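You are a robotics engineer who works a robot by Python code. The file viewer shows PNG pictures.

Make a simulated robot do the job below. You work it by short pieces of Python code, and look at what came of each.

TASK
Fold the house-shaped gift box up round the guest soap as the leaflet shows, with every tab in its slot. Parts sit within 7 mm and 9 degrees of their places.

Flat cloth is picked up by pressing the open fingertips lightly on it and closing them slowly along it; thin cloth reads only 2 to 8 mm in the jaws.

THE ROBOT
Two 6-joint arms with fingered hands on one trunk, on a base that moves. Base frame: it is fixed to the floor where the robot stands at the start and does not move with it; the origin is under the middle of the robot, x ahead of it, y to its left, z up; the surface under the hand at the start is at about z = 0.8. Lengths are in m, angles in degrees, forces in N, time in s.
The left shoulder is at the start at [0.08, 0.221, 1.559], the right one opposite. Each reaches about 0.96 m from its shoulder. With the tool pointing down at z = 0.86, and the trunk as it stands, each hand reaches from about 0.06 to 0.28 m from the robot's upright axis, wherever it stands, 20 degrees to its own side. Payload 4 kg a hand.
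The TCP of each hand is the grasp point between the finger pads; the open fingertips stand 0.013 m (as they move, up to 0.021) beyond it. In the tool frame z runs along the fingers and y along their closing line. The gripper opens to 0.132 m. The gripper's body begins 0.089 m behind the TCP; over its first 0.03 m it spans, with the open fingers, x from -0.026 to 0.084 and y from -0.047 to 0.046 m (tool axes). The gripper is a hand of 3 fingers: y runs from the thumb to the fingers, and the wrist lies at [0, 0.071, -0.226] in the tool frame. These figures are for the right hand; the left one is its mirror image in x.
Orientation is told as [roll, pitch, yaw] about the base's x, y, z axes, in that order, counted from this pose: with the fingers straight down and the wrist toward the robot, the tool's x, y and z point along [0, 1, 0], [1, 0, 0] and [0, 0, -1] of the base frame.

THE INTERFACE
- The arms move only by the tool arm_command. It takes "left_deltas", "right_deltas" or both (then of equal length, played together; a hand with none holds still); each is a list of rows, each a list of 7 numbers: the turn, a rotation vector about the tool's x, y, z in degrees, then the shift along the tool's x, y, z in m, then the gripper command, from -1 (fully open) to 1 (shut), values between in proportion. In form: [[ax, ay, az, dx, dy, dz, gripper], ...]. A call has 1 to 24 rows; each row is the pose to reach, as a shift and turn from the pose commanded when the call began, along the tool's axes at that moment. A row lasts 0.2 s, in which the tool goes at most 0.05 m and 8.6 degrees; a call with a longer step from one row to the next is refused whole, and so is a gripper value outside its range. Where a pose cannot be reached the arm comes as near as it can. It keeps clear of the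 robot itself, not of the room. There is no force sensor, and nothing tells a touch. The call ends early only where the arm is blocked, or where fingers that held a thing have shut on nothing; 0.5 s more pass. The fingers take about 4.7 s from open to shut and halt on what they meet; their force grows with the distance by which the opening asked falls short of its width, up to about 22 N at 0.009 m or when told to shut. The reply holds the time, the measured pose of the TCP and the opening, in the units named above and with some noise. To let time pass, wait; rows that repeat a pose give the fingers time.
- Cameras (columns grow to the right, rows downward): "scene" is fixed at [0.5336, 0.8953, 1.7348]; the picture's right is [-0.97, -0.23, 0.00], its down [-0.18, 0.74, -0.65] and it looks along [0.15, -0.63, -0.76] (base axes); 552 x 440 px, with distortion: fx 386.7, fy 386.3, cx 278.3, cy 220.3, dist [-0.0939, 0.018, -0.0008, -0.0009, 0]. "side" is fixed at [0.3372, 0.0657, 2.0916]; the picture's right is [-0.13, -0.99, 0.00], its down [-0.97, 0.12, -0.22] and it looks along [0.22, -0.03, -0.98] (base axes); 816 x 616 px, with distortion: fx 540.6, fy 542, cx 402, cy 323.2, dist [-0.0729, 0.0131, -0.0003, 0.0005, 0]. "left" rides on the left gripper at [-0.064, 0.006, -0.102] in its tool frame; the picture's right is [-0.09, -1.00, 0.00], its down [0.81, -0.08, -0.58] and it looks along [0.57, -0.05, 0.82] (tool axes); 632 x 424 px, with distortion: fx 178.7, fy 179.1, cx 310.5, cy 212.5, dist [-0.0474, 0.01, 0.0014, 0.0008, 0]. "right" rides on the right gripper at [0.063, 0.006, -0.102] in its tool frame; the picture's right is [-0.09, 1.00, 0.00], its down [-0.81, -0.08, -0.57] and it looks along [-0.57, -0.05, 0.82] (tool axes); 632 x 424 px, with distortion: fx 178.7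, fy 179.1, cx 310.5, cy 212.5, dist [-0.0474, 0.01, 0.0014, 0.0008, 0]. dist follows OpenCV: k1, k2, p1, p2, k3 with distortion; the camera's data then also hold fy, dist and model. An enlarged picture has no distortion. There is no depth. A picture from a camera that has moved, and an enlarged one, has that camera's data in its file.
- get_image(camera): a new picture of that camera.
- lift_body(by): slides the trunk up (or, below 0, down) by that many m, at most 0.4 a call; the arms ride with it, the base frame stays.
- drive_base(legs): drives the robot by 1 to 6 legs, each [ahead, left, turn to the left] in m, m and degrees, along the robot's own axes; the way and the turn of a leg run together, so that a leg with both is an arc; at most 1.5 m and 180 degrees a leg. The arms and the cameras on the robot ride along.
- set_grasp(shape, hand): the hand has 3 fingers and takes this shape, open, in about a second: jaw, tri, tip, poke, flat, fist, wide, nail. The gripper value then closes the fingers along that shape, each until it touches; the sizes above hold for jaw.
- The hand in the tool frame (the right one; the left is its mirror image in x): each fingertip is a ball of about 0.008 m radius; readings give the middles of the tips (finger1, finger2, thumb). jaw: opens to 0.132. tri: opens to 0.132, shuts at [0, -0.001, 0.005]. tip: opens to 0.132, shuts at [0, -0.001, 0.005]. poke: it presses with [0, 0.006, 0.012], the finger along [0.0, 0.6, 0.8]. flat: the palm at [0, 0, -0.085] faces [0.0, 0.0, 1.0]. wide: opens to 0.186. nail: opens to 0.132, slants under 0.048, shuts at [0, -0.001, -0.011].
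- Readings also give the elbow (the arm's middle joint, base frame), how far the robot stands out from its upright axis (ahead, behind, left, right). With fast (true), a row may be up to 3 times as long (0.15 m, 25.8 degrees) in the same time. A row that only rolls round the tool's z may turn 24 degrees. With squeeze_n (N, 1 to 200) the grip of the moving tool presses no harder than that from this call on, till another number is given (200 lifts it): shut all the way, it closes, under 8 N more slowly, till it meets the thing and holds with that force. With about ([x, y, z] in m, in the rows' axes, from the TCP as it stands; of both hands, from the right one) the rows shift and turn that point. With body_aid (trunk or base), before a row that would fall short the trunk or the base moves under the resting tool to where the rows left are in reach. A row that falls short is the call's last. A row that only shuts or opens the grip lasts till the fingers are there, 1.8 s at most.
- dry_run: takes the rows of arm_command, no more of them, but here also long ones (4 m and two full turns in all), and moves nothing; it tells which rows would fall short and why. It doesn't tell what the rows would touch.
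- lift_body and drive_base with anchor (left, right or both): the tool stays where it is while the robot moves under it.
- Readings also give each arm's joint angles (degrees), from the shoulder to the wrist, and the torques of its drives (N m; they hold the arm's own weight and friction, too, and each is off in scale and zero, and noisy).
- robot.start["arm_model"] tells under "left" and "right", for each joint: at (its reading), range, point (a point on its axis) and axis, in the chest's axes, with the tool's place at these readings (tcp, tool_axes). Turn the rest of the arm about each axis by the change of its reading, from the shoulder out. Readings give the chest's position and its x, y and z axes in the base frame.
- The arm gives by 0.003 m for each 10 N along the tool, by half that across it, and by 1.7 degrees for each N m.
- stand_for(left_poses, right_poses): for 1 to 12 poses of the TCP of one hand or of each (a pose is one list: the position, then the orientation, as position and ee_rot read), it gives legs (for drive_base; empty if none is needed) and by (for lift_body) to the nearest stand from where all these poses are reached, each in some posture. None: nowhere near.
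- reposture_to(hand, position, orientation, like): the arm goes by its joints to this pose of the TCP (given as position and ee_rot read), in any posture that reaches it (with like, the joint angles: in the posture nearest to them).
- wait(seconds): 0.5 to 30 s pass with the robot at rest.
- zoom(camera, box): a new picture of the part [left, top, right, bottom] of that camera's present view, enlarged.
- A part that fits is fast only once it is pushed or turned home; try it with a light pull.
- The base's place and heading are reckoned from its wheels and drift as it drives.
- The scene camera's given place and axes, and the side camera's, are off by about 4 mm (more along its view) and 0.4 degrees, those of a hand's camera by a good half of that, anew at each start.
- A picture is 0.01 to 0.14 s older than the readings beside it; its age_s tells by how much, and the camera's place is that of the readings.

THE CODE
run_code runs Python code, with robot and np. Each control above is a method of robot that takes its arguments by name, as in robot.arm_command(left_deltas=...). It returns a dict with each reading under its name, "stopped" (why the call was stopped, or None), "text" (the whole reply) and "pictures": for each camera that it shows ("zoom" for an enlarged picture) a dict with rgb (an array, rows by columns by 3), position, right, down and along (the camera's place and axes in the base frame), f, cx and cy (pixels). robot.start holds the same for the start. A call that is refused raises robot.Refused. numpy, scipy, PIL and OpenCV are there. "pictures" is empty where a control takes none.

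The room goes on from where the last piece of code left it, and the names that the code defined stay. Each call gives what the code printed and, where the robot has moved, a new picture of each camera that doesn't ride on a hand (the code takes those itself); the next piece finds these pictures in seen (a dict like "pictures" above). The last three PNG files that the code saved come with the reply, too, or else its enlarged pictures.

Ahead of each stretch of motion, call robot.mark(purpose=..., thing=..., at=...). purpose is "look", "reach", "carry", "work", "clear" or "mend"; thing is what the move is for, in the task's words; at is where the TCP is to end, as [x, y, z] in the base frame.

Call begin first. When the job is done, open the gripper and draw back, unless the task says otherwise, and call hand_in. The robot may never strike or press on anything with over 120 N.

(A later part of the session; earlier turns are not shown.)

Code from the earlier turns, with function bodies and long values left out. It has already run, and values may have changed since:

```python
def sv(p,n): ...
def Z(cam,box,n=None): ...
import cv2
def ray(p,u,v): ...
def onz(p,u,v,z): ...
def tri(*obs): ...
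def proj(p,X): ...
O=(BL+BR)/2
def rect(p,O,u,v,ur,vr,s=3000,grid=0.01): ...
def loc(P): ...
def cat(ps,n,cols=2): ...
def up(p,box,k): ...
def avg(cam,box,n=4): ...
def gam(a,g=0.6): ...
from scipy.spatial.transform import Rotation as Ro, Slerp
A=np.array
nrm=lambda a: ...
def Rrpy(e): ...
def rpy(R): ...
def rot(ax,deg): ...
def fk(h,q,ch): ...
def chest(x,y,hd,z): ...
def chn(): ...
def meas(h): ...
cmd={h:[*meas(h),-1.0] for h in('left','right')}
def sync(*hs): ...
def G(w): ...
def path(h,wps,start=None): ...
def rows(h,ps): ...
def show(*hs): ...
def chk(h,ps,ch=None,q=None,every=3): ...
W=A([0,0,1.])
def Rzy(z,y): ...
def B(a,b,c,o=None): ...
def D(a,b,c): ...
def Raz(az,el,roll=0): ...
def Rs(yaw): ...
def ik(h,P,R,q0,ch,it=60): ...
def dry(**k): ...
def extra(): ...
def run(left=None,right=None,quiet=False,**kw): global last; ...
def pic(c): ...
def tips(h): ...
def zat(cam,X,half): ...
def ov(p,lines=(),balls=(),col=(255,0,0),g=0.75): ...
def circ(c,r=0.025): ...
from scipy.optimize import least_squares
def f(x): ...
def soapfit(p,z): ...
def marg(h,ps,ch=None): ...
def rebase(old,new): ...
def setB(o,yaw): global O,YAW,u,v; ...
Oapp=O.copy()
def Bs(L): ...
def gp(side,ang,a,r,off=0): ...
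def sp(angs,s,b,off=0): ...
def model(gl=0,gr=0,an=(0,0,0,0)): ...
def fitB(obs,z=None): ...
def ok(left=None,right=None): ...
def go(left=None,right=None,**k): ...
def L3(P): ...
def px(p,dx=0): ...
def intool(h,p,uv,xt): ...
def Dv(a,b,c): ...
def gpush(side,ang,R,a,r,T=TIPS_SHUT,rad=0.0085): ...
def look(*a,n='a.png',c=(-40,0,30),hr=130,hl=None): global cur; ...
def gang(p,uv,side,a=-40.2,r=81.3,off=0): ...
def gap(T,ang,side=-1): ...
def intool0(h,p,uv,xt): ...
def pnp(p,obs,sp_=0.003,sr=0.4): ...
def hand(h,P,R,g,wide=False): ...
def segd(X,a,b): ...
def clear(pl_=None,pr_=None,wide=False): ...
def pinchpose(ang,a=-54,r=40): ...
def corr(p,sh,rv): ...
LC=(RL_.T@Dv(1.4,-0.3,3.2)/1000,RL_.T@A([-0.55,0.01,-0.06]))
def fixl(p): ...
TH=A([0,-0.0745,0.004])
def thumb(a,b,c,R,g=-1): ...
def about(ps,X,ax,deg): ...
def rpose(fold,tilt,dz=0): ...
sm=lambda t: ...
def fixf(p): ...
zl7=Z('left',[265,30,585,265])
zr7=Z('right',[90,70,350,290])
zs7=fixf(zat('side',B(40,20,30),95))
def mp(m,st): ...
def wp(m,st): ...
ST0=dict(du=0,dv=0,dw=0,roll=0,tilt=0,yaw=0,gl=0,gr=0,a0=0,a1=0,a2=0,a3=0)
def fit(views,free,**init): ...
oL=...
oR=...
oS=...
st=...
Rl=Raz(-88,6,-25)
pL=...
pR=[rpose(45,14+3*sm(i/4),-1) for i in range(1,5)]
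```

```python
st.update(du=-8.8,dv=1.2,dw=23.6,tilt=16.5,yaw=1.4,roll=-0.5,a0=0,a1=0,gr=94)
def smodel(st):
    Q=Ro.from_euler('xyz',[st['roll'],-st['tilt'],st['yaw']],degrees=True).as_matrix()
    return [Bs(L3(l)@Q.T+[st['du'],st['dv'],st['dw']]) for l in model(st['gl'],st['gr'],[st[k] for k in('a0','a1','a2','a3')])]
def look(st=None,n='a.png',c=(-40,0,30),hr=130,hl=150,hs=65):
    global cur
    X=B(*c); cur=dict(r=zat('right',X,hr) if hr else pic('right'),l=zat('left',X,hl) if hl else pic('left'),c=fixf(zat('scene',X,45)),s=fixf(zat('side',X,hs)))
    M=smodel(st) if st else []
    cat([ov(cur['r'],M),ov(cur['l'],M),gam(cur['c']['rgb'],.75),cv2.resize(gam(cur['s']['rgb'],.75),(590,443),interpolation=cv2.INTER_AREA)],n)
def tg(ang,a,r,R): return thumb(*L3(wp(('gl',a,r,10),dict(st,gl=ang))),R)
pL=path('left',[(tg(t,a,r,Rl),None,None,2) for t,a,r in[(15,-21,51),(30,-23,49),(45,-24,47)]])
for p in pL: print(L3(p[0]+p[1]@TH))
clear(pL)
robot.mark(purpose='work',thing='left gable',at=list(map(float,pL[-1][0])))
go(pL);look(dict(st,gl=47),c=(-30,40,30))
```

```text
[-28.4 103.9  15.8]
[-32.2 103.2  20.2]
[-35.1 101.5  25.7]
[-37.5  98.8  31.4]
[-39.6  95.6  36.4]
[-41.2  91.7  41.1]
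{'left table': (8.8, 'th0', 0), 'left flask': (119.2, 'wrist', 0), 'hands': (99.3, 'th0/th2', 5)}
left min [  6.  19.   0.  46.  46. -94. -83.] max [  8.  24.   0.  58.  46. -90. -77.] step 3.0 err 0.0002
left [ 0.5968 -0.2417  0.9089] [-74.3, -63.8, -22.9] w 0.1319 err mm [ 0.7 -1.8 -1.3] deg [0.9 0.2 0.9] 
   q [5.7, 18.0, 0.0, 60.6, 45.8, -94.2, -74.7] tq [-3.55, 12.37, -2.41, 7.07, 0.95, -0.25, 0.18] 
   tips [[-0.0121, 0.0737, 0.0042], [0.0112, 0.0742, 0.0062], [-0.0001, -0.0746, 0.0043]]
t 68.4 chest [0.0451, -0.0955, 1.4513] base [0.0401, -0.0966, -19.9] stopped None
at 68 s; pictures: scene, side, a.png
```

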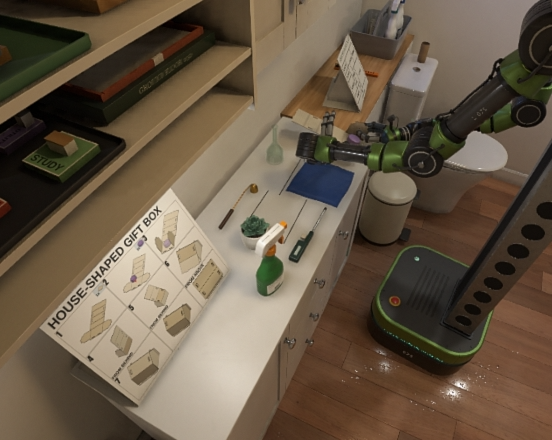

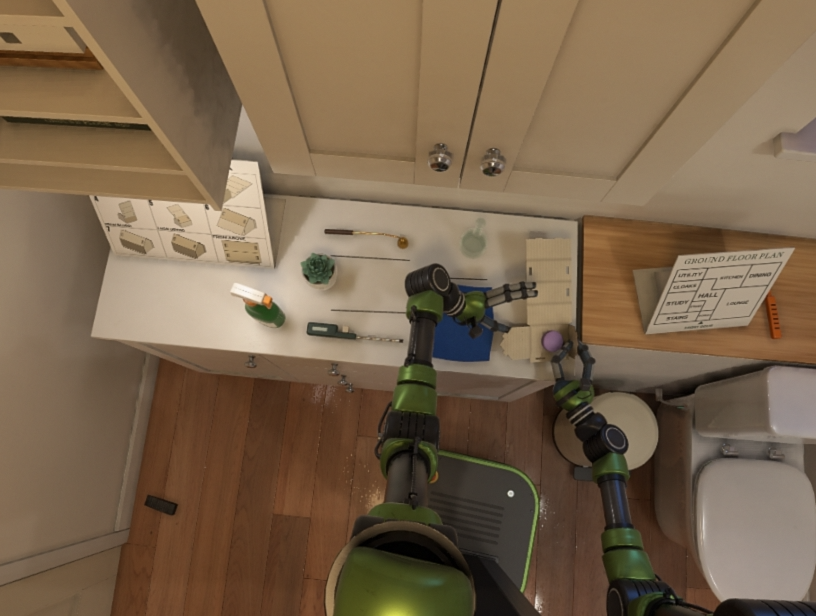

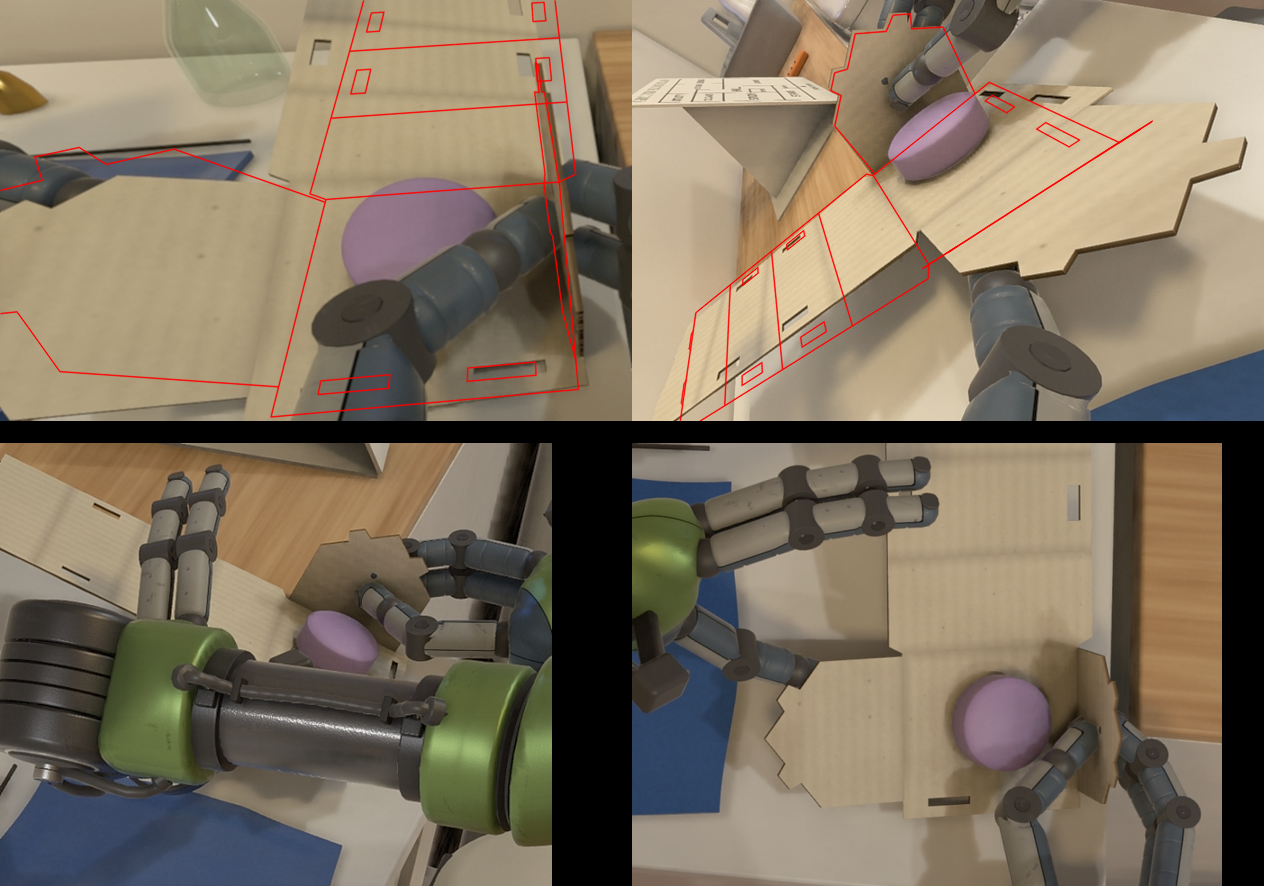

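```python
oL=[(('f',-88.4,50.7),(1111,88)),(('f',0,50.7),(919,231)),(('f',0,-50.7),(876,175)),(('gl',-78.8,49),(1215,104)),(('gl',-40.2,81.3),(1176,231)),(('gl',-1.5,49),(961,271)),(('s',67,44.2),(803,306)),(('s',119.1,44.2),(737,358)),(('s',203.5,-58.3),(696,313))]
oR=[(('f',-88.4,-50.7),(589,384)),(('gl',-78.8,49),(3,418)),(('gl',-1.5,49),(118,176)),(('s',3.7,58.3),(269,175)),(('s',85.6,51.6),(315,39)),(('f',-78,-36.7),(545,360)),(('gl',-78.8,0),(249,391))]
k=816/590
oS=[(m,((p[0]-632)*k,(p[1]-443)*k)) for m,p in[(('f',-88.4,50.7),(904,817)),(('gl',-40.2,81.3),(765,738)),(('gl',-1.5,49),(820,662)),(('f',0,50.7),(901,656)),(('f',0,-50.7),(1079,648))]]
st2=fit([(fixl(cur['l']),[(m,(p[0]-632,p[1])) for m,p in oL]),(cur['r'],oR),(cur['s'],oS)],['du','dv','dw','roll','tilt','yaw','gl','a0'],**st)
def tofloor(P,st):
    Q=Ro.from_euler('xyz',[st['roll'],-st['tilt'],st['yaw']],degrees=True).as_matrix();return (L3(P)-[st['du'],st['dv'],st['dw']])@Q
print(tofloor(tips('left')[2],st2))
def onfloor(p,uv,st,h=17):
    o,d=ray(p,*uv);a=tofloor(o,st);b=tofloor(o+d,st);return a+(b-a)*(h-a[2])/(b[2]-a[2])
print('soap',onfloor(cur['s'],((1004-632)*k,(724-443)*k),st2,12))
```

```text
{'du': -14.9, 'dv': 3.1, 'dw': 33.9, 'roll': 10.0, 'tilt': 16.9, 'yaw': 5.7, 'gl': 6.4, 'a0': 0.9}
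res [ 1  0  0  1 -4  3  0 -1 -4  0  0  3  6 -1  4 -3 -8 12  0  1  2  0  0 -1  0 -1  0  0 -1 -1 -3  5  0  4  0  1 -1  0  2 -2  0 -1]
cams [ 0.5 -1.6 -2.2  0.1  0.2  0.1 -0.3  1.1  0.5  0.  -0.2 -0.5 -0.2  0.2  0.8 -0.1 -0.   0.2]
[-14.5636  89.8977  -4.8695]
soap [-39.816    0.2858  12.    ]
at 68 s; pictures: none, as the robot has not moved
```

```python
def untilt(s,deg):
    s=dict(s);Q=Ro.from_euler('y',deg,degrees=True).as_matrix();c=A([-88.4,0,-2])
    s['du'],s['dv'],s['dw']=c+Q@(A([s['du'],s['dv'],s['dw']])-c)
    e=Ro.from_matrix(Q@Ro.from_euler('xyz',[s['roll'],-s['tilt'],s['yaw']],degrees=True).as_matrix()).as_euler('xyz',degrees=True)
    s['roll'],s['tilt'],s['yaw']=e[0],-e[1],e[2];return s
s3=untilt(st2,17);print(s3)
s3.update(roll=5,dw=4.5,gl=6)
Pt=L3(wp(('gl',-16,45,10),s3));print(Pt)
T0=L3(cmd['left'][0]+cmd['left'][1]@TH);Pt[2]=11.5
pL=[[thumb(*(T0+(Pt-T0)*sm(i/10)),Rl),Rl,-1.] for i in range(1,11)]
pR=[rpose(45,17*(1-sm(i/10)),-1) for i in range(1,11)]
robot.mark(purpose='carry',thing='gift box floor, back flat',at=list(map(float,pR[-1][0])))
go(pL,pR);look(dict(s3,gr=98),c=(-30,20,20),hr=150)
```

```text
{'du': np.float64(-7.622062480673364), 'dv': np.float64(3.0660090271674063), 'dw': np.float64(10.845067661048931), 'roll': np.float64(11.653691988965457), 'tilt': np.float64(-0.051092853807463735), 'yaw': np.float64(5.474115823894993), 'gl': np.float64(6.398102000691806), 'gr': 94, 'a0': np.float64(0.9440244875583955), 'a1': 0, 'a2': 0, 'a3': 0}
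[-32.8  97.7   7.7]
left min [  6.  19.   0.  46.  46. -94. -83.] max [  7.  24.   0.  58.  46. -89. -77.] step 3.0 err 0.0002
right min [ -8. -13.   0.  76.  74. -40. -26.] max [ -8. -11.   0.  85. 107. -37.  17.] step 7.0 err 0.0001
left [ 0.6068 -0.2375  0.8798] [-74.8, -63.8, -22.8] w 0.1319 err mm [ 1.2 -1.8 -0.8] deg [0.7 0.3 0.5] 
   q [6.5, 22.0, 0.0, 49.3, 45.5, -89.7, -80.5] tq [-2.74, 13.35, -2.05, 6.79, 0.72, -0.39, 0.15] 
   tips [[-0.0121, 0.0737, 0.0042], [0.0112, 0.0742, 0.0062], [-0.0001, -0.0746, 0.0043]]
right [ 0.5265 -0.3677  0.8411] [63.6, -3.7, -102.9] w 0.0 err mm [0.3 2.4 3.1] deg [ 0.2 -0.4  0. ] 
   q [-8.3, -12.3, 0.0, 86.5, 73.5, -39.0, 17.2] tq [0.57, 4.39, -1.94, 10.65, 0.51, 0.04, -0.18] 
   tips [[0.0123, 0.0047, 0.0046], [-0.0118, 0.0058, 0.0045], [-0.0001, -0.0077, 0.0029]]
t 70.7 chest [0.0454, -0.0955, 1.4513] base [0.0401, -0.0966, -19.9] stopped None
at 71 s; pictures: scene, side, a.png
```

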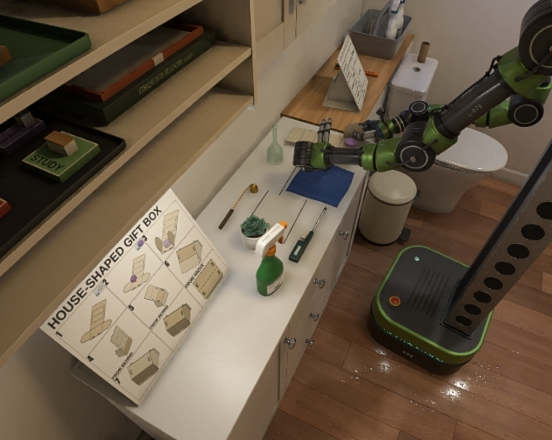

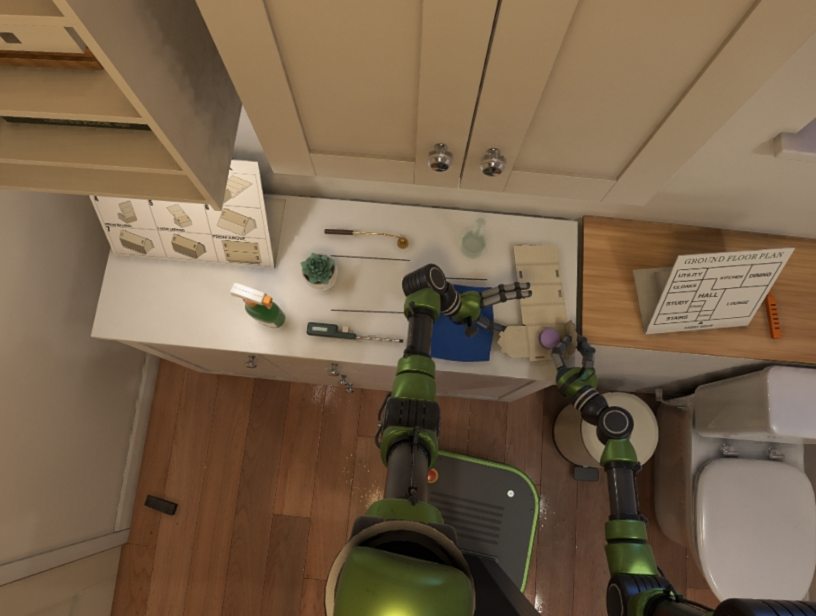

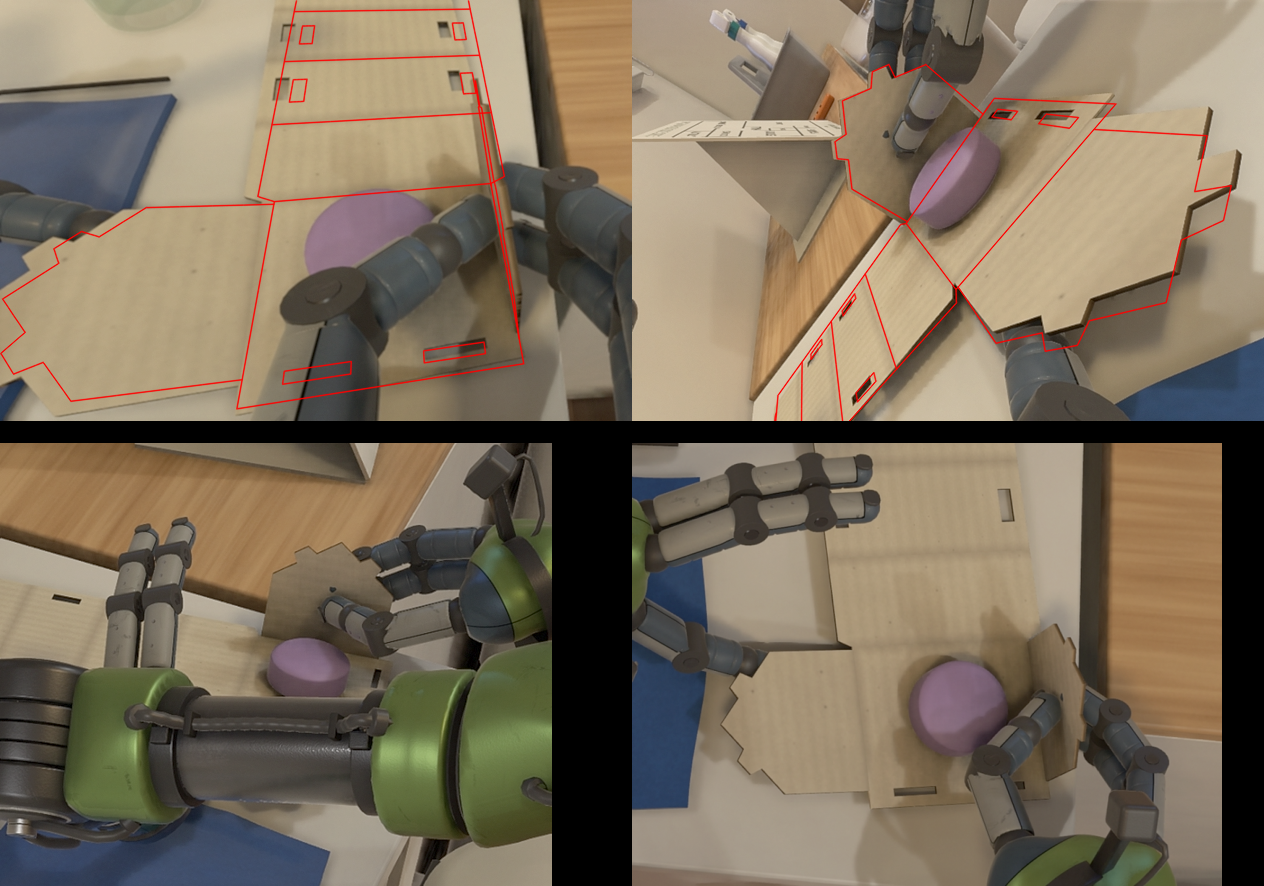

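```python
Rq=Raz(7,12,90);gq=G(0.06)
print(L3(tips('right')))
pR=path('right',[(cmd['right'][0]+Dv(0,1,0.5)/1000,Raz(2,27,87),G(0.016),3),(thumb(-50,-3,37,Rq,gq),Rq,gq,8)])
clear(None,pR)
robot.mark(purpose='reach',thing='guest soap, to hold the floor down',at=list(map(float,thumb(-50,-3,27,Rq,gq))))
go(right=pR);print(L3(tips('right')));look(None,c=(-30,0,20),hr=150)
```

```text
[[-42.8 -53.8  48.9]
 [-53.6 -56.   27.4]
 [-49.5 -41.9  37.7]]
{'right table': (14.3, 'wrist', 10), 'right flask': (258.2, 'th0', 10), 'sign': (153.3, 'f21', 10), 'hands': (88.3, 'th0/th0', 10)}
right min [ -7. -11.   0.  70.  74. -54. -19.] max [ -2.  -7.   0.  85.  99. -42.  16.] step 4.0 err 0.0000
right [ 0.5305 -0.3593  0.8427] [78.0, 0.2, -94.7] w 0.0599 err mm [-0.5  1.4  3.4] deg [ 0.2 -0.  -0.1] 
   q [-2.5, -8.6, 0.0, 72.6, 98.3, -53.2, -17.8] tq [1.46, 4.96, -1.91, 8.61, 0.74, -0.29, -0.25] 
   tips [[0.0116, 0.0369, 0.0049], [-0.0124, 0.0385, 0.0046], [0.0005, -0.0384, 0.0044]]
t 73.4 chest [0.0454, -0.0955, 1.4513] base [0.0401, -0.0966, -19.9] stopped None
[[-38.4 -76.2  51.4]
 [-43.5 -78.3  28. ]
 [-50.2  -1.7  40.9]]
at 73 s; pictures: scene, side, a.png
```

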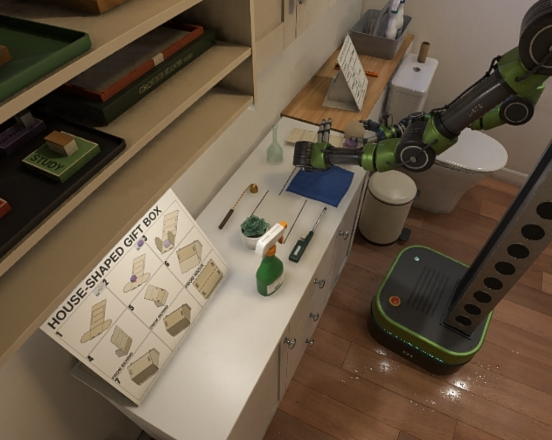

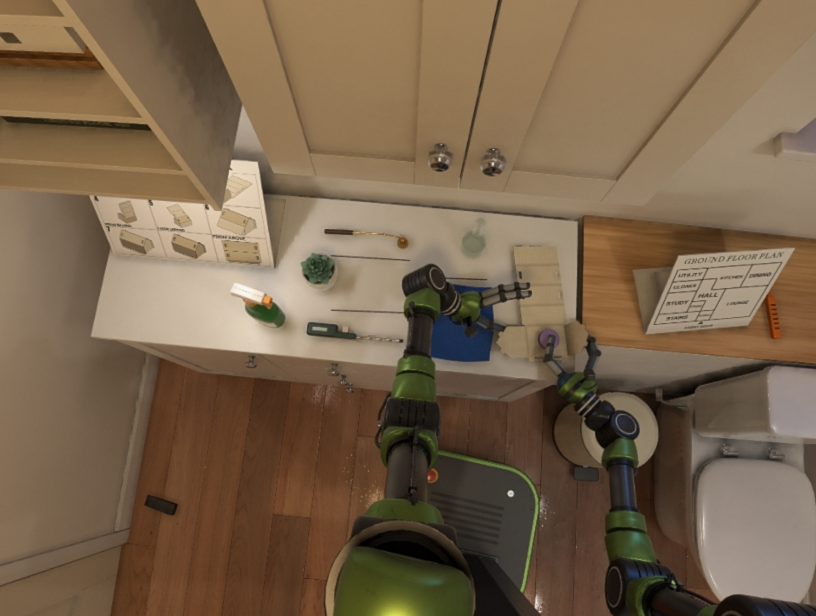

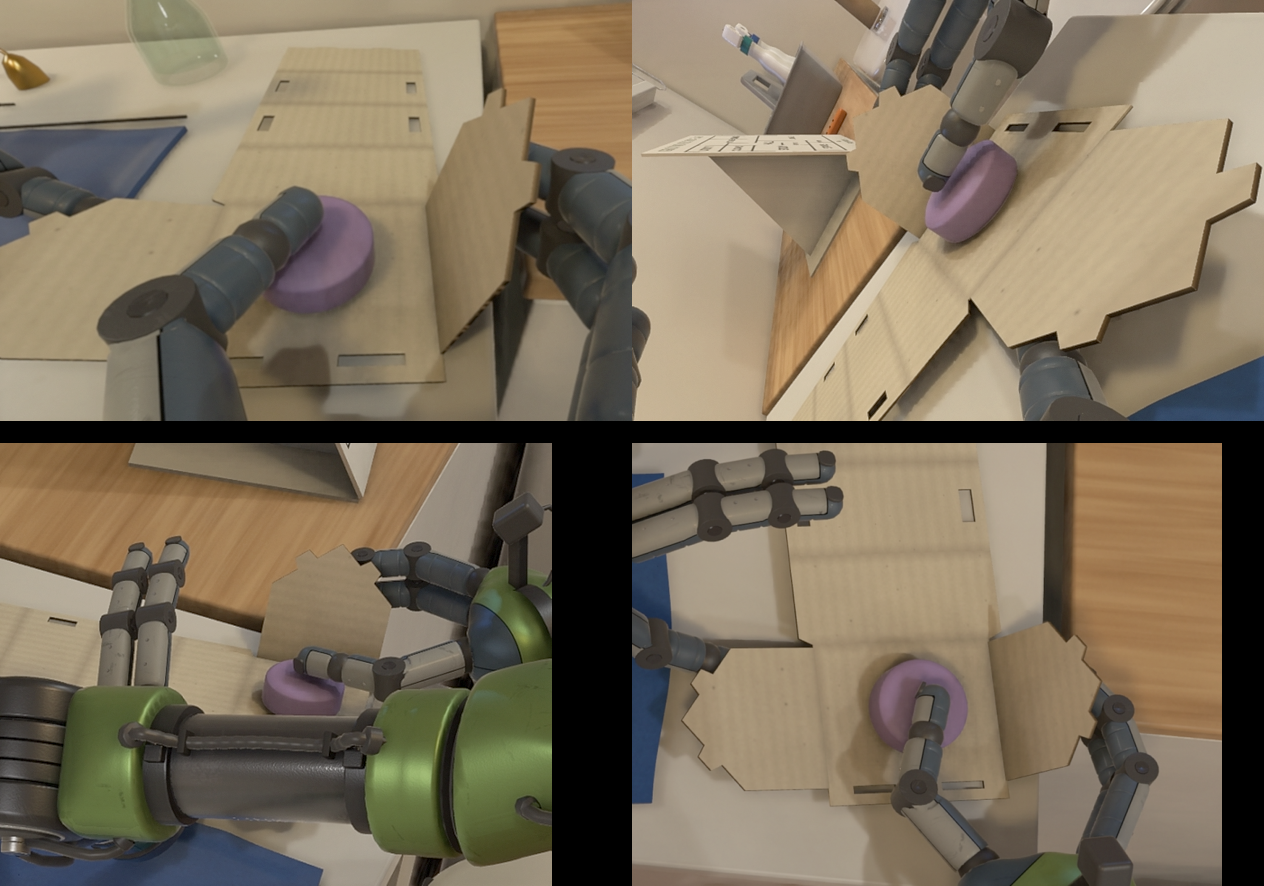

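```python
pR=path('right',[(thumb(-49,-2.5,19.5,Rq,gq),Rq,gq,6)])
robot.mark(purpose='work',thing='hold the floor down through the soap',at=list(map(float,pR[-1][0])))
go(right=pR);show('left');print(L3(tips('right')));look(None,c=(-30,0,20),hr=150,hl=180)
```

```text
right min [ -2.  -7.   0.  65.  99. -54. -23.] max [ -2.  -5.   0.  69. 101. -54. -20.] step 3.0 err 0.0001
right [ 0.5317 -0.3578  0.8295] [78.8, 1.0, -94.5] w 0.0604 err mm [-0.4  2.7  7.7] deg [ 0.9 -0.9  0.1] 
   q [-2.4, -6.5, 0.0, 67.1, 101.8, -54.8, -22.6] tq [1.95, 0.61, -1.73, 0.87, -1.02, 0.84, 0.38] 
   tips [[0.0116, 0.0369, 0.0049], [-0.0124, 0.0385, 0.0046], [-0.0007, -0.0399, 0.0041]]
t 75.3 chest [0.0441, -0.0944, 1.4505] base [0.0401, -0.0966, -19.9] stopped None
left [ 0.604  -0.2371  0.8798] [-74.6, -63.8, -22.8] w 0.1319 err mm [-1.6 -1.4 -0.8] deg [0.8 0.3 0.7] 
   q [6.5, 22.0, 0.0, 49.1, 45.4, -89.6, -80.6] tq [-2.9, 14.34, -2.17, 6.6, 0.88, -0.32, 0.21] 
   tips [[-0.0121, 0.0737, 0.0042], [0.0112, 0.0742, 0.0062], [-0.0002, -0.076, 0.0043]]
t 75.3 chest [0.0441, -0.0944, 1.4505] base [0.0401, -0.0966, -19.9] stopped None
[[-37.6 -74.6  37.8]
 [-42.3 -76.4  14.3]
 [-50.2   1.4  27.2]]
at 75 s; pictures: scene, side, a.png
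```

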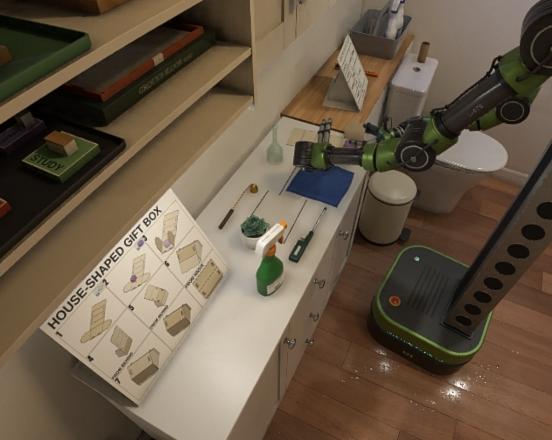

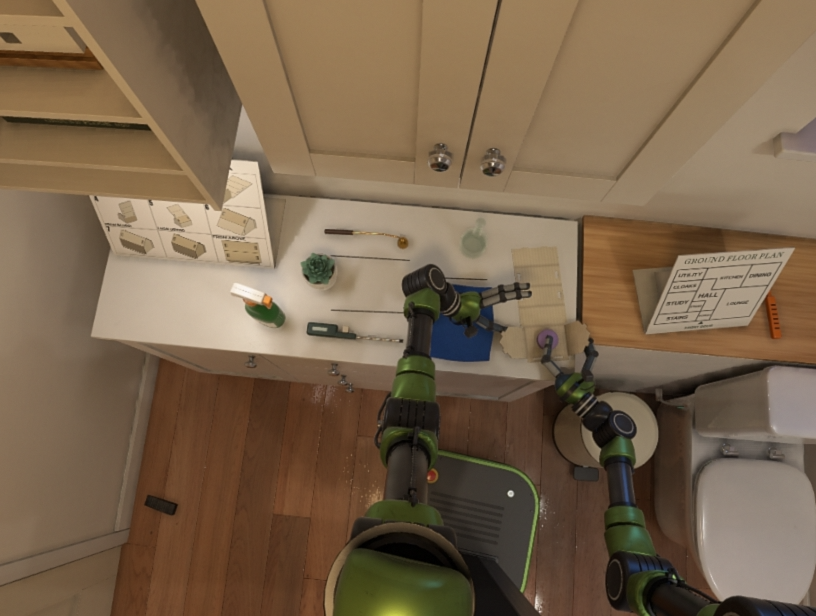

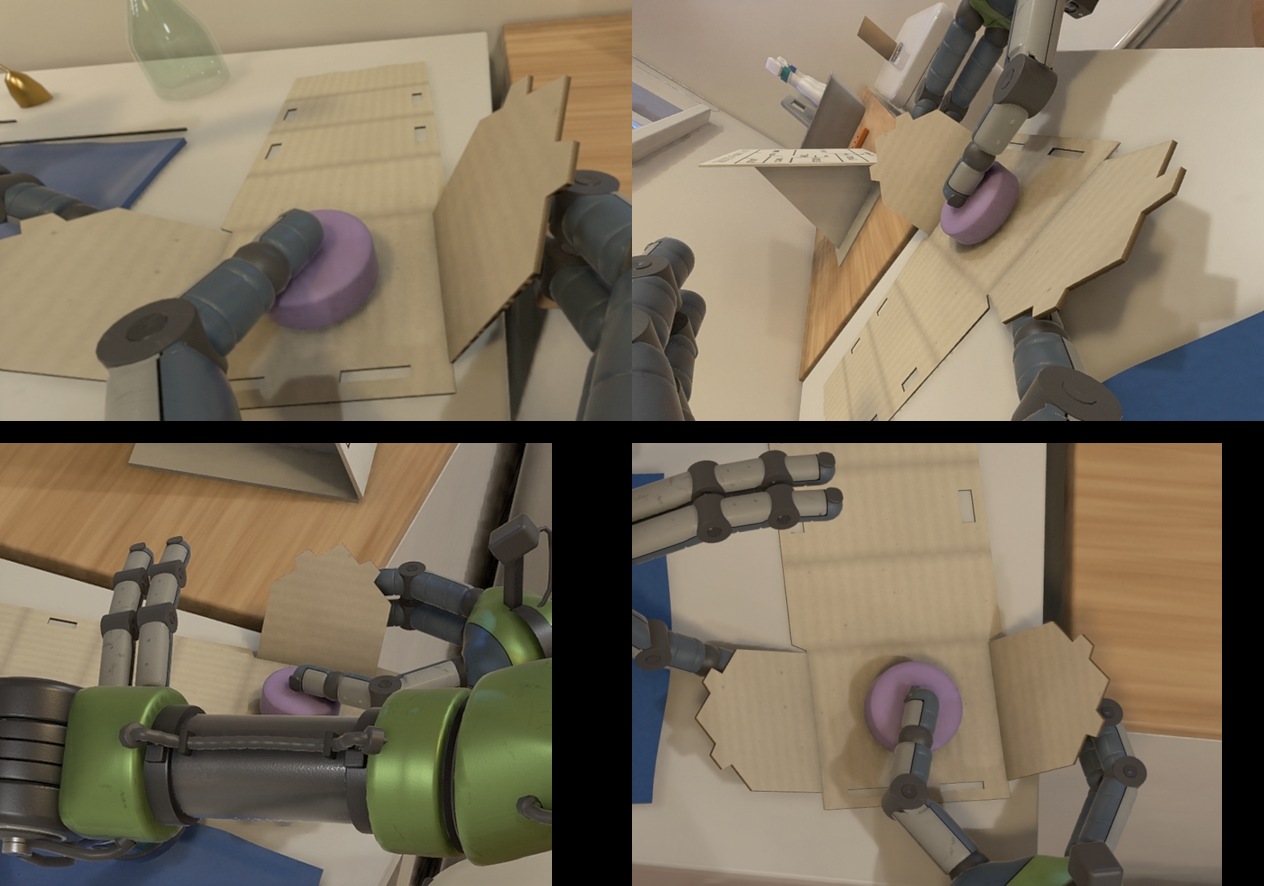

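```python
def views(r=None,l=None,c=None,s=None):
    V=[];k=816/590
    if l: V.append((curl,[(m,(p[0]-632,p[1])) for m,p in l]))
    if r: V.append((cur['r'],r))
    if c: V.append((cur['c'],[(m,(p[0],p[1]-443)) for m,p in c]))
    if s: V.append((cur['s'],[(m,((p[0]-632+.5)*k-.5,(p[1]-443+.5)*612/443-.5)) for m,p in s]))
    return V
LC=(LC[0]*0.6,LC[1]*0.6); curl=fixl(cur['l'])
st=fit(views(r=[(('f',-88.4,-50.7),(456,392)),(('f',0,-50.7),(435,209)),(('s',3.7,58.3),(221,228)),(('s',203.5,-58.3),(426,62)),(('s',203.5,58.3),(297,76)),(('f',-78,-36.7),(411,366)),(('f',-78,-13.3),(341,370)),(('gl',-1.5,49),(124,209)),(('gr',-1.5,49),(483,119)),(('gr',-40.2,81.3),(564,77))],
 l=[(('f',-88.4,50.7),(1118,143)),(('f',0,50.7),(988,296)),(('f',0,-50.7),(928,234)),(('gl',-1.5,49),(1003,323)),(('gl',-78.8,49),(1173,140)),(('gl',-40.2,81.3),(1125,259))],
 s=[(('f',-88.4,50.7),(823,809)),(('f',-88.4,-50.7),(1009,798)),(('f',0,50.7),(807,652)),(('gl',-40.2,81.3),(695,717)),(('gr',-40.2,81.3),(1108,678)),(('s',85.6,-51.6),(972,490))]),['du','dv','dw','yaw','gl','gr'],gl=28,gr=68,yaw=8)
def adopt(st):
    setB([*B(st['du'],st['dv'],0)[:2],0.8015],YAW+st['yaw']); st.update(du=0,dv=0,dw=0,yaw=0);print(O,YAW)
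adopt(st)
print(L3(tips('left')),L3(tips('right')));print('soap',onfloor(cur['s'],((913-632)*k,(707-443)*k),st,11))
```

```text
{'du': -9.7, 'dv': 8.6, 'dw': -1.2, 'yaw': 7.6, 'gl': 26.9, 'gr': 64.9}
res [ 0 -1 -1 -1  1  4  1  0  1  1 -1  0 -1  0  0  2  1  0  0 -1  0  2 -1 -1  1  0 -4  0 -2  2  1 -1  2  0  2  0 -1 -3 -1  0 -1  3  0  0]
cams [ 0.4 -0.6 -1.4  0.1 -0.  -0.  -0.1  0.4  1.1  0.1  0.2 -0.1 -0.2  0.2  0.2 -0.  -0.   0.1]
[ 0.5798 -0.3194  0.8015] -3.991617680125124
[[ 37.9  69.5 149.1]
 [ 59.   66.8 139.4]
 [-13.9  90.4   9.7]] [[-38.6 -78.8  37.8]
 [-43.6 -79.9  14.3]
 [-41.1  -1.8  27.2]]
soap [-38.5883  -0.0945  11.    ]
at 75 s; pictures: none, as the robot has not moved
```

```python
Rl=Raz(-92,12,-25)
pL=path('left',[(tg(t,a,r,Rl),Rl,None,2) for t,a,r in[(45,-16,41),(65,-19,42),(85,-22,43),(102,-24,44),(117,-25,44),(127,-25,44)]])
clear(pL)
robot.mark(purpose='work',thing='left gable',at=list(map(float,pL[-1][0])))
go(pL);print(L3(tips('left')));look(dict(st,gl=127),c=(-30,10,30),hr=150,hl=180)
```

```text
{'left table': (9.4, 'th0', 0), 'left flask': (113.0, 'wrist', 11), 'hands': (29.4, 'th0/th0', 11)}
left min [ -2.  17.   0.  54.  42. -92. -76.] max [  6.  20.   0.  66.  44. -89. -64.] step 7.0 err 0.0001
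left [ 0.5861 -0.2982  0.9103] [-62.1, -61.5, -30.8] w 0.1308 err mm [-1.3  0.7  0.7] deg [1.  0.5 0.3] 
   q [-2.5, 17.0, 0.0, 65.9, 42.1, -89.9, -61.9] tq [-5.12, 12.89, -1.74, 5.68, 0.53, 0.5, 0.26] 
   tips [[-0.0121, 0.0737, 0.0042], [0.0112, 0.0742, 0.0062], [-0.0006, -0.0754, 0.0027]]
t 78.2 chest [0.044, -0.0935, 1.4502] base [0.0401, -0.0966, -19.9] stopped None
[[ 25.1   0.8 177.7]
 [ 46.3   0.3 167.9]
 [-28.   35.2  42.2]]
at 78 s; pictures: scene, side, a.png
```

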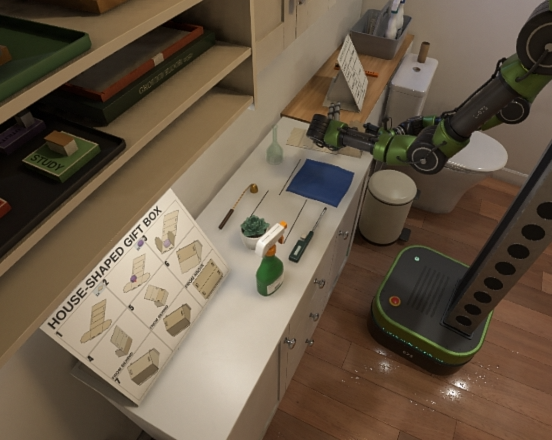

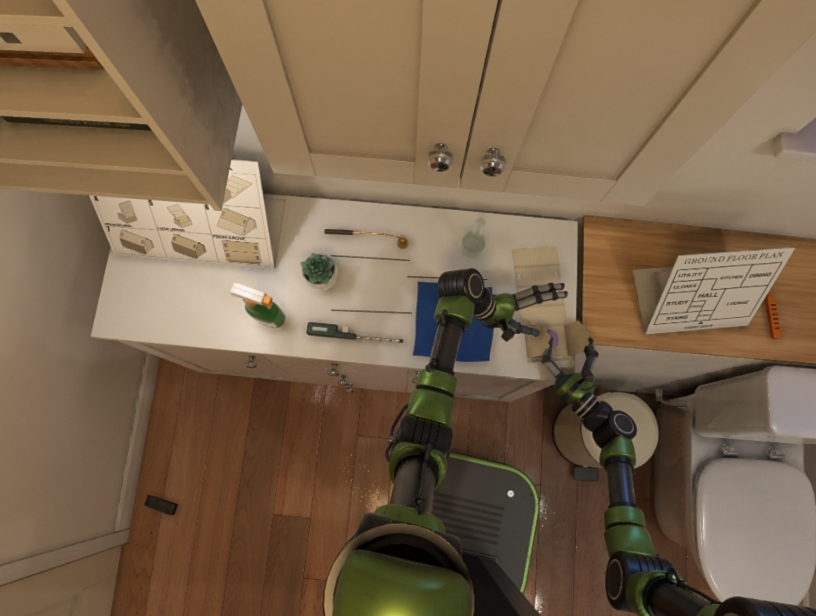

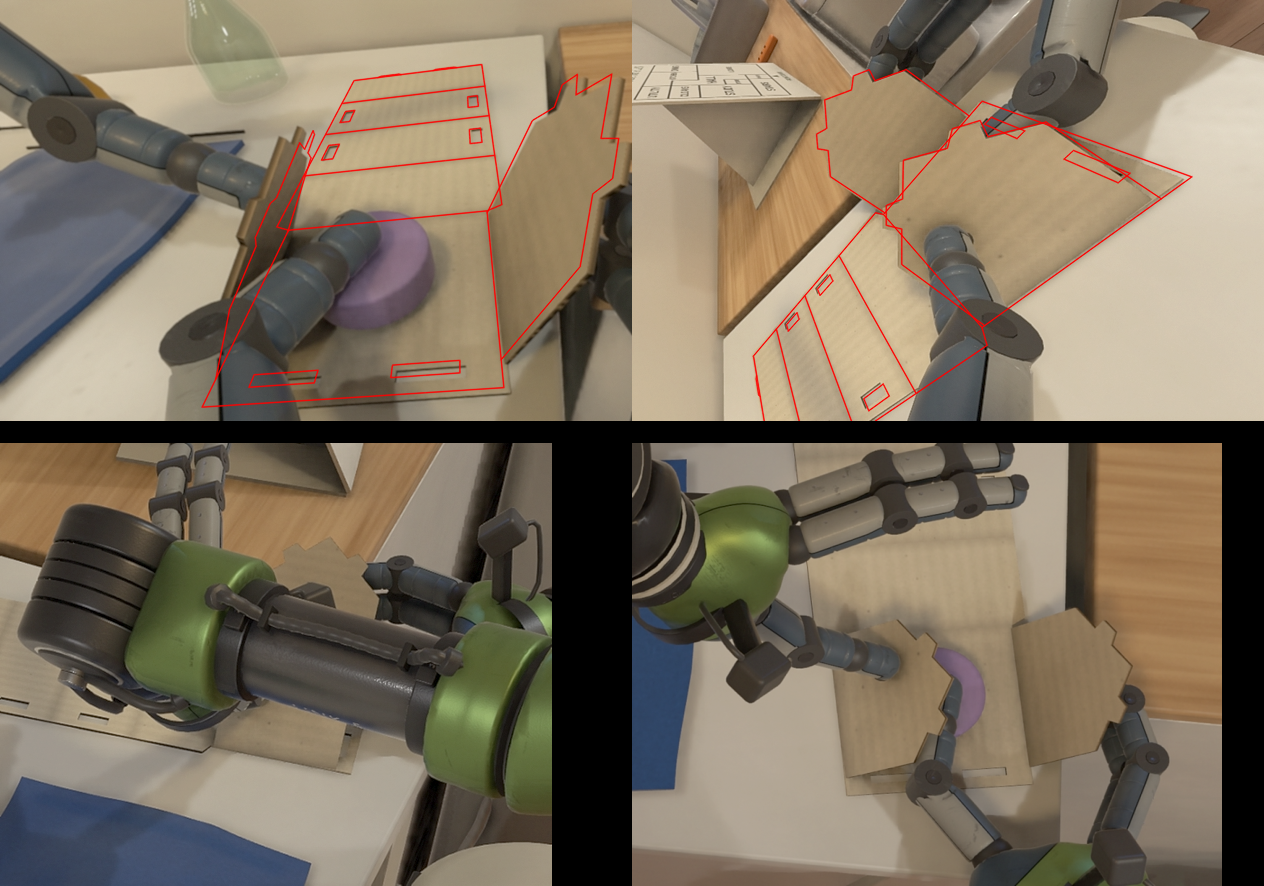

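```python
curl=fixl(cur['l'])
print(gang(cur['r'],(303,131),1),gang(curl,(904-632,160),1,off=1.6))
pL=path('left',[(tg(t,a,r,Rl),Rl,None,2) for t,a,r in[(100,-24,44),(70,-20,44),(42,-14,50)]])
robot.mark(purpose='clear',thing='left gable',at=list(map(float,pL[-1][0])))
go(pL);print(L3(tips('left')));look(dict(st,gl=62),c=(-30,20,30),hr=170,hl=180)
```

```text
(np.float64(126.8), array([-4.7, 10.7])) (np.float64(137.1), array([-0.2,  0.7]))
left min [ -1.  16.   0.  61.  41. -92. -71.] max [  5.  18.   0.  66.  43. -90. -64.] step 2.0 err 0.0002
left [ 0.6034 -0.239   0.8944] [-62.7, -61.8, -30.2] w 0.132 err mm [ 0.7 -1.5  0. ] deg [0.6 0.4 0.4] 
   q [5.1, 17.0, 0.0, 63.0, 41.2, -92.4, -69.6] tq [-2.84, 13.08, -2.25, 6.13, 0.66, 0.04, 0.18] 
   tips [[-0.0121, 0.0737, 0.0042], [0.0112, 0.0742, 0.0062], [0.0003, -0.0751, 0.0054]]
t 80.7 chest [0.0439, -0.0947, 1.4496] base [0.0401, -0.0966, -19.9] stopped None
[[ 38.1  61.6 162. ]
 [ 59.3  61.1 152.2]
 [-13.8  92.3  25.4]]
at 81 s; pictures: scene, side, a.png
```

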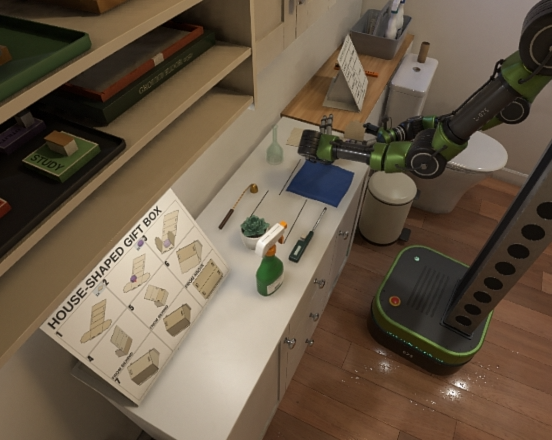

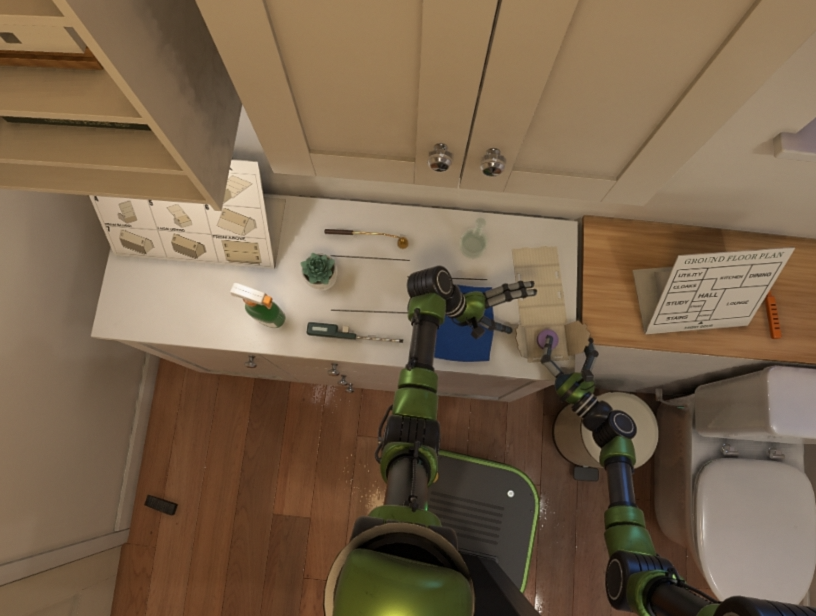

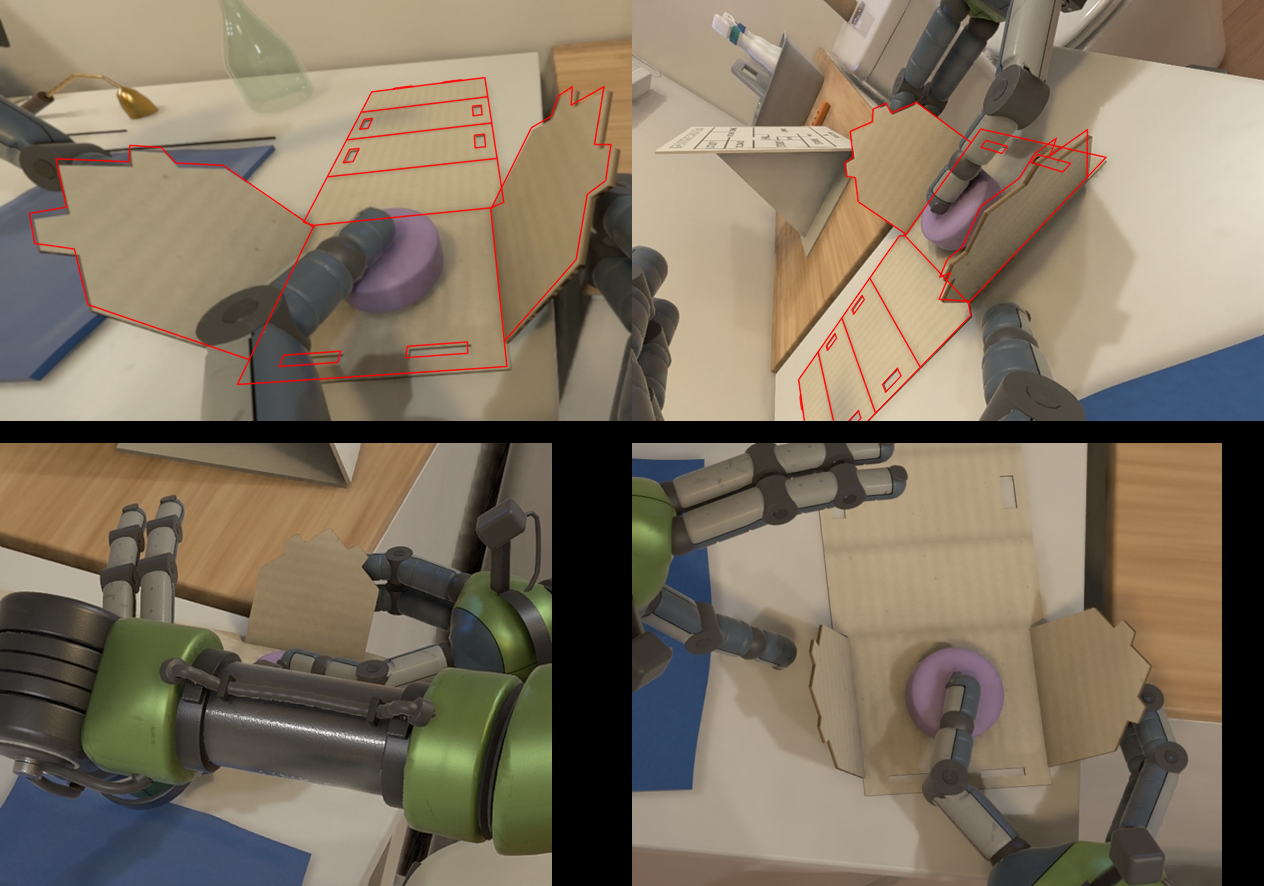

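```python
st.update(gl=61,gr=65)
RB=Dv(0.5,-1.8,-3)/1000  # right arm's steady offset
Rp90=Raz(0,13,90)
Pg,Rg=pinchpose(64,-46,40);Pg=Pg+RB
pR=path('right',[(cmd['right'][0]+Dv(0,-1,10)/1000,None,None,3),(Pg+Dv(0,8,4)/1000,Rg,G(0.02),9),(Pg,None,1.0,5),(None,None,None,7)])
Rc=Raz(-62,15,-75)
pL=path('left',[(B(40,95,82),Raz(-84,14,-40),-0.45,7),(B(66,88,26),Rc,0.94,17)])
clear(pL,pR)
for p in pR[::2]: print(L3(hand('right',*p)[1][[0,15,30]]).ravel())
print(ok(pL,pR))
```

```text
{'left table': (9.1, 'f20', 23), 'left flask': (80.8, 'f21', 17), 'right table': (-23.3, 'wrist', 23), 'right flask': (257.2, 'th0', 0), 'sign': (139.4, 'f12', 15), 'hands': (88.6, 'th0/th0', 0)}
[-40.5  -5.9  23.6 -37.8 -83.   35.1 -42.7 -82.9  11.6]
[-40.5  -6.8  29.5 -37.8 -83.8  41.  -42.7 -83.8  17.6]
[-40.7 -13.5  35.3 -37.7 -82.5  39.9 -42.7 -80.1  16.5]
[-41.  -22.3  39.6 -37.7 -82.6  39.  -42.9 -77.9  16.1]
[-41.3 -32.   42.5 -37.8 -83.4  38.5 -43.1 -76.5  16.1]
[-41.5 -41.4  43.8 -37.9 -84.   38.1 -43.3 -74.9  16.6]
[-41.6 -49.5  42.6 -37.9 -84.2  38.5 -43.3 -73.9  17.4]
[-41.6 -57.1  38.7 -37.9 -84.6  38.  -43.3 -74.4  17. ]
[-41.6 -62.7  35.5 -37.9 -83.   38.4 -43.3 -72.8  17.4]
[-41.6 -62.7  35.5 -37.9 -83.   38.4 -43.3 -72.8  17.4]
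[-41.6 -62.7  35.5 -37.9 -83.   38.4 -43.3 -72.8  17.4]
[-41.6 -62.7  35.5 -37.9 -83.   38.4 -43.3 -72.8  17.4]
left min [  6.  18.   0.  35.  42. -94. -69.] max [  8.  23.   0.  61.  70. -83. -33.] step 2.0 err 0.0002
right min [ -2.  -6.   0.  56.  99. -73. -22.] max [  6.  -1.   0.  68. 113. -54. -11.] step 2.0 err 0.0001
True
at 81 s; pictures: scene, side
```

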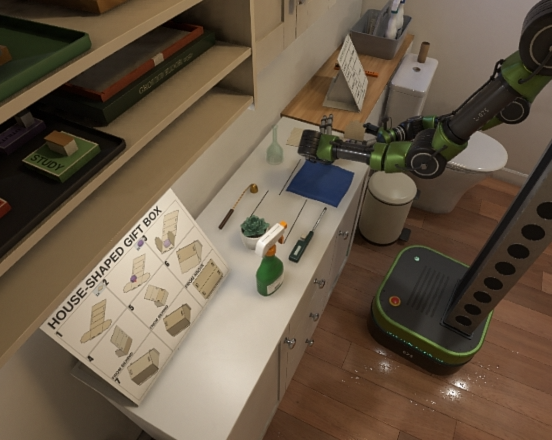

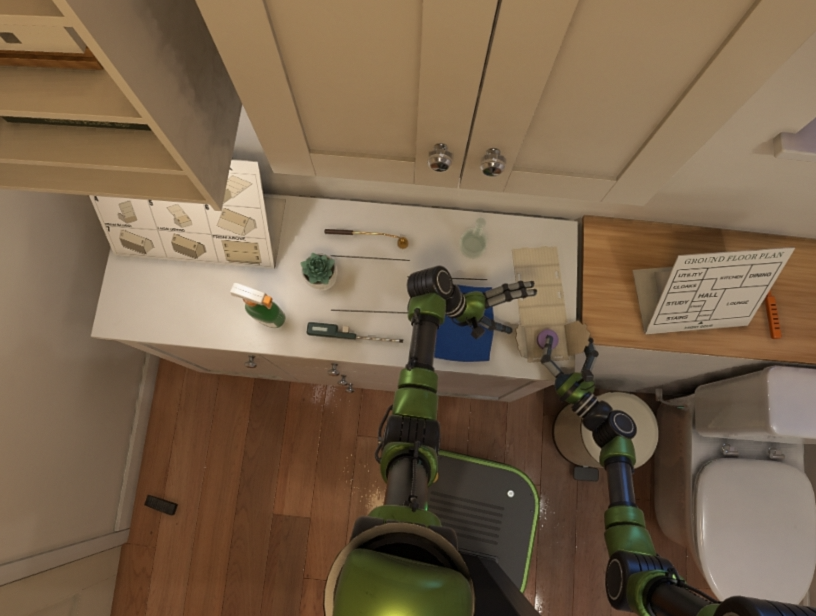

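```python
Rp90=Raz(0,15,90)
Pg,Rg=pinchpose(64,-48,40);Pg=Pg+RB
pR=path('right',[(cmd['right'][0]+Dv(0,-1,10)/1000,None,None,3),(Pg+Dv(0,8,4)/1000,Rg,G(0.02),11),(Pg,None,1.0,7),(None,None,None,3)])
Rc=Raz(-66,19,-74)
pL=path('left',[(B(42,97,82),Raz(-84,14,-40),-0.45,7),(B(70,88,27),Rc,0.94,17)])
clear(pL,pR)
robot.mark(purpose='reach',thing='back wall strip and right gable',at=list(map(float,pL[-1][0])))
go(pL,pR)
last=robot.lift_body(by=-0.06,anchor='both');show();print(extra())
look(dict(st,gr=64),c=(-10,0,30),hr=170,hl=None)
```

```text
{'left table': (10.2, 'f20', 23), 'left flask': (75.2, 'f22', 19), 'right table': (-16.5, 'wrist', 20), 'right flask': (257.2, 'th0', 0), 'sign': (139.5, 'f12', 19), 'hands': (89.1, 'th0/th0', 0)}
left min [  6.  18.   0.  34.  42. -94. -69.] max [  8.  25.   0.  61.  64. -85. -31.] step 2.0 err 0.0002
right min [ -2.  -6.   0.  58.  99. -72. -22.] max [  7.  -1.   0.  68. 110. -54.  -8.] step 2.0 err 0.0002
left [ 0.6571 -0.2363  0.8274] [-69.9, -15.2, 14.8] w 0.0047 err mm [ 1.3  0.2 -1.1] deg [0.4 0.  0.2] 
   q [6.9, 23.6, 0.0, 37.3, 63.7, -85.7, -29.5] tq [-3.48, 13.28, -1.91, 5.93, 0.73, -0.38, 0.08] 
   tips [[-0.0122, 0.0101, 0.0052], [0.0115, 0.0094, 0.0043], [0.0004, -0.0113, 0.005]]
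right [ 0.527  -0.3861  0.8373] [75.4, 26.1, -93.8] w 0.003 err mm [-0.5  0.6  3.2] deg [ 0.1 -0.4  0. ] 
   q [6.4, -2.6, 0.0, 59.9, 109.9, -72.4, -8.3] tq [1.09, 5.14, -1.12, 7.13, 0.57, -0.37, -0.19] 
   tips [[0.0121, 0.0085, 0.0051], [-0.0121, 0.0048, 0.0039], [-0.0006, -0.008, 0.0033]]
t 86.7 chest [0.0455, -0.0955, 1.4509] base [0.0401, -0.0966, -19.9] stopped None
left [ 0.6561 -0.2353  0.8278] [-69.5, -15.0, 14.9] w 0.0047 err mm [ 0.3  1.2 -0.7] deg [0.7 0.3 0.4] 
   q [7.0, 16.4, 0.0, 59.8, 63.3, -92.6, -15.6] tq [-2.98, 12.43, -2.31, 6.56, 0.94, -0.14, 0.0] 
   tips [[-0.0122, 0.0101, 0.0052], [0.0115, 0.0094, 0.0043], [0.0004, -0.0113, 0.005]]
right [ 0.5267 -0.3864  0.8373] [75.4, 26.0, -93.8] w 0.0028 err mm [-0.8  0.3  3.2] deg [-0.  -0.4  0. ] 
   q [6.5, -8.5, 0.0, 77.7, 105.8, -68.7, 3.8] tq [0.86, 3.8, -1.5, 8.0, 0.67, -0.24, -0.13] 
   tips [[0.0114, 0.0076, 0.0041], [-0.0121, 0.0048, 0.0039], [-0.0006, -0.008, 0.0033]]
t 88.3 chest [0.0458, -0.0955, 1.3922] base [0.0401, -0.0966, -19.9] stopped None
{}
at 88 s; pictures: scene, side, a.png
```

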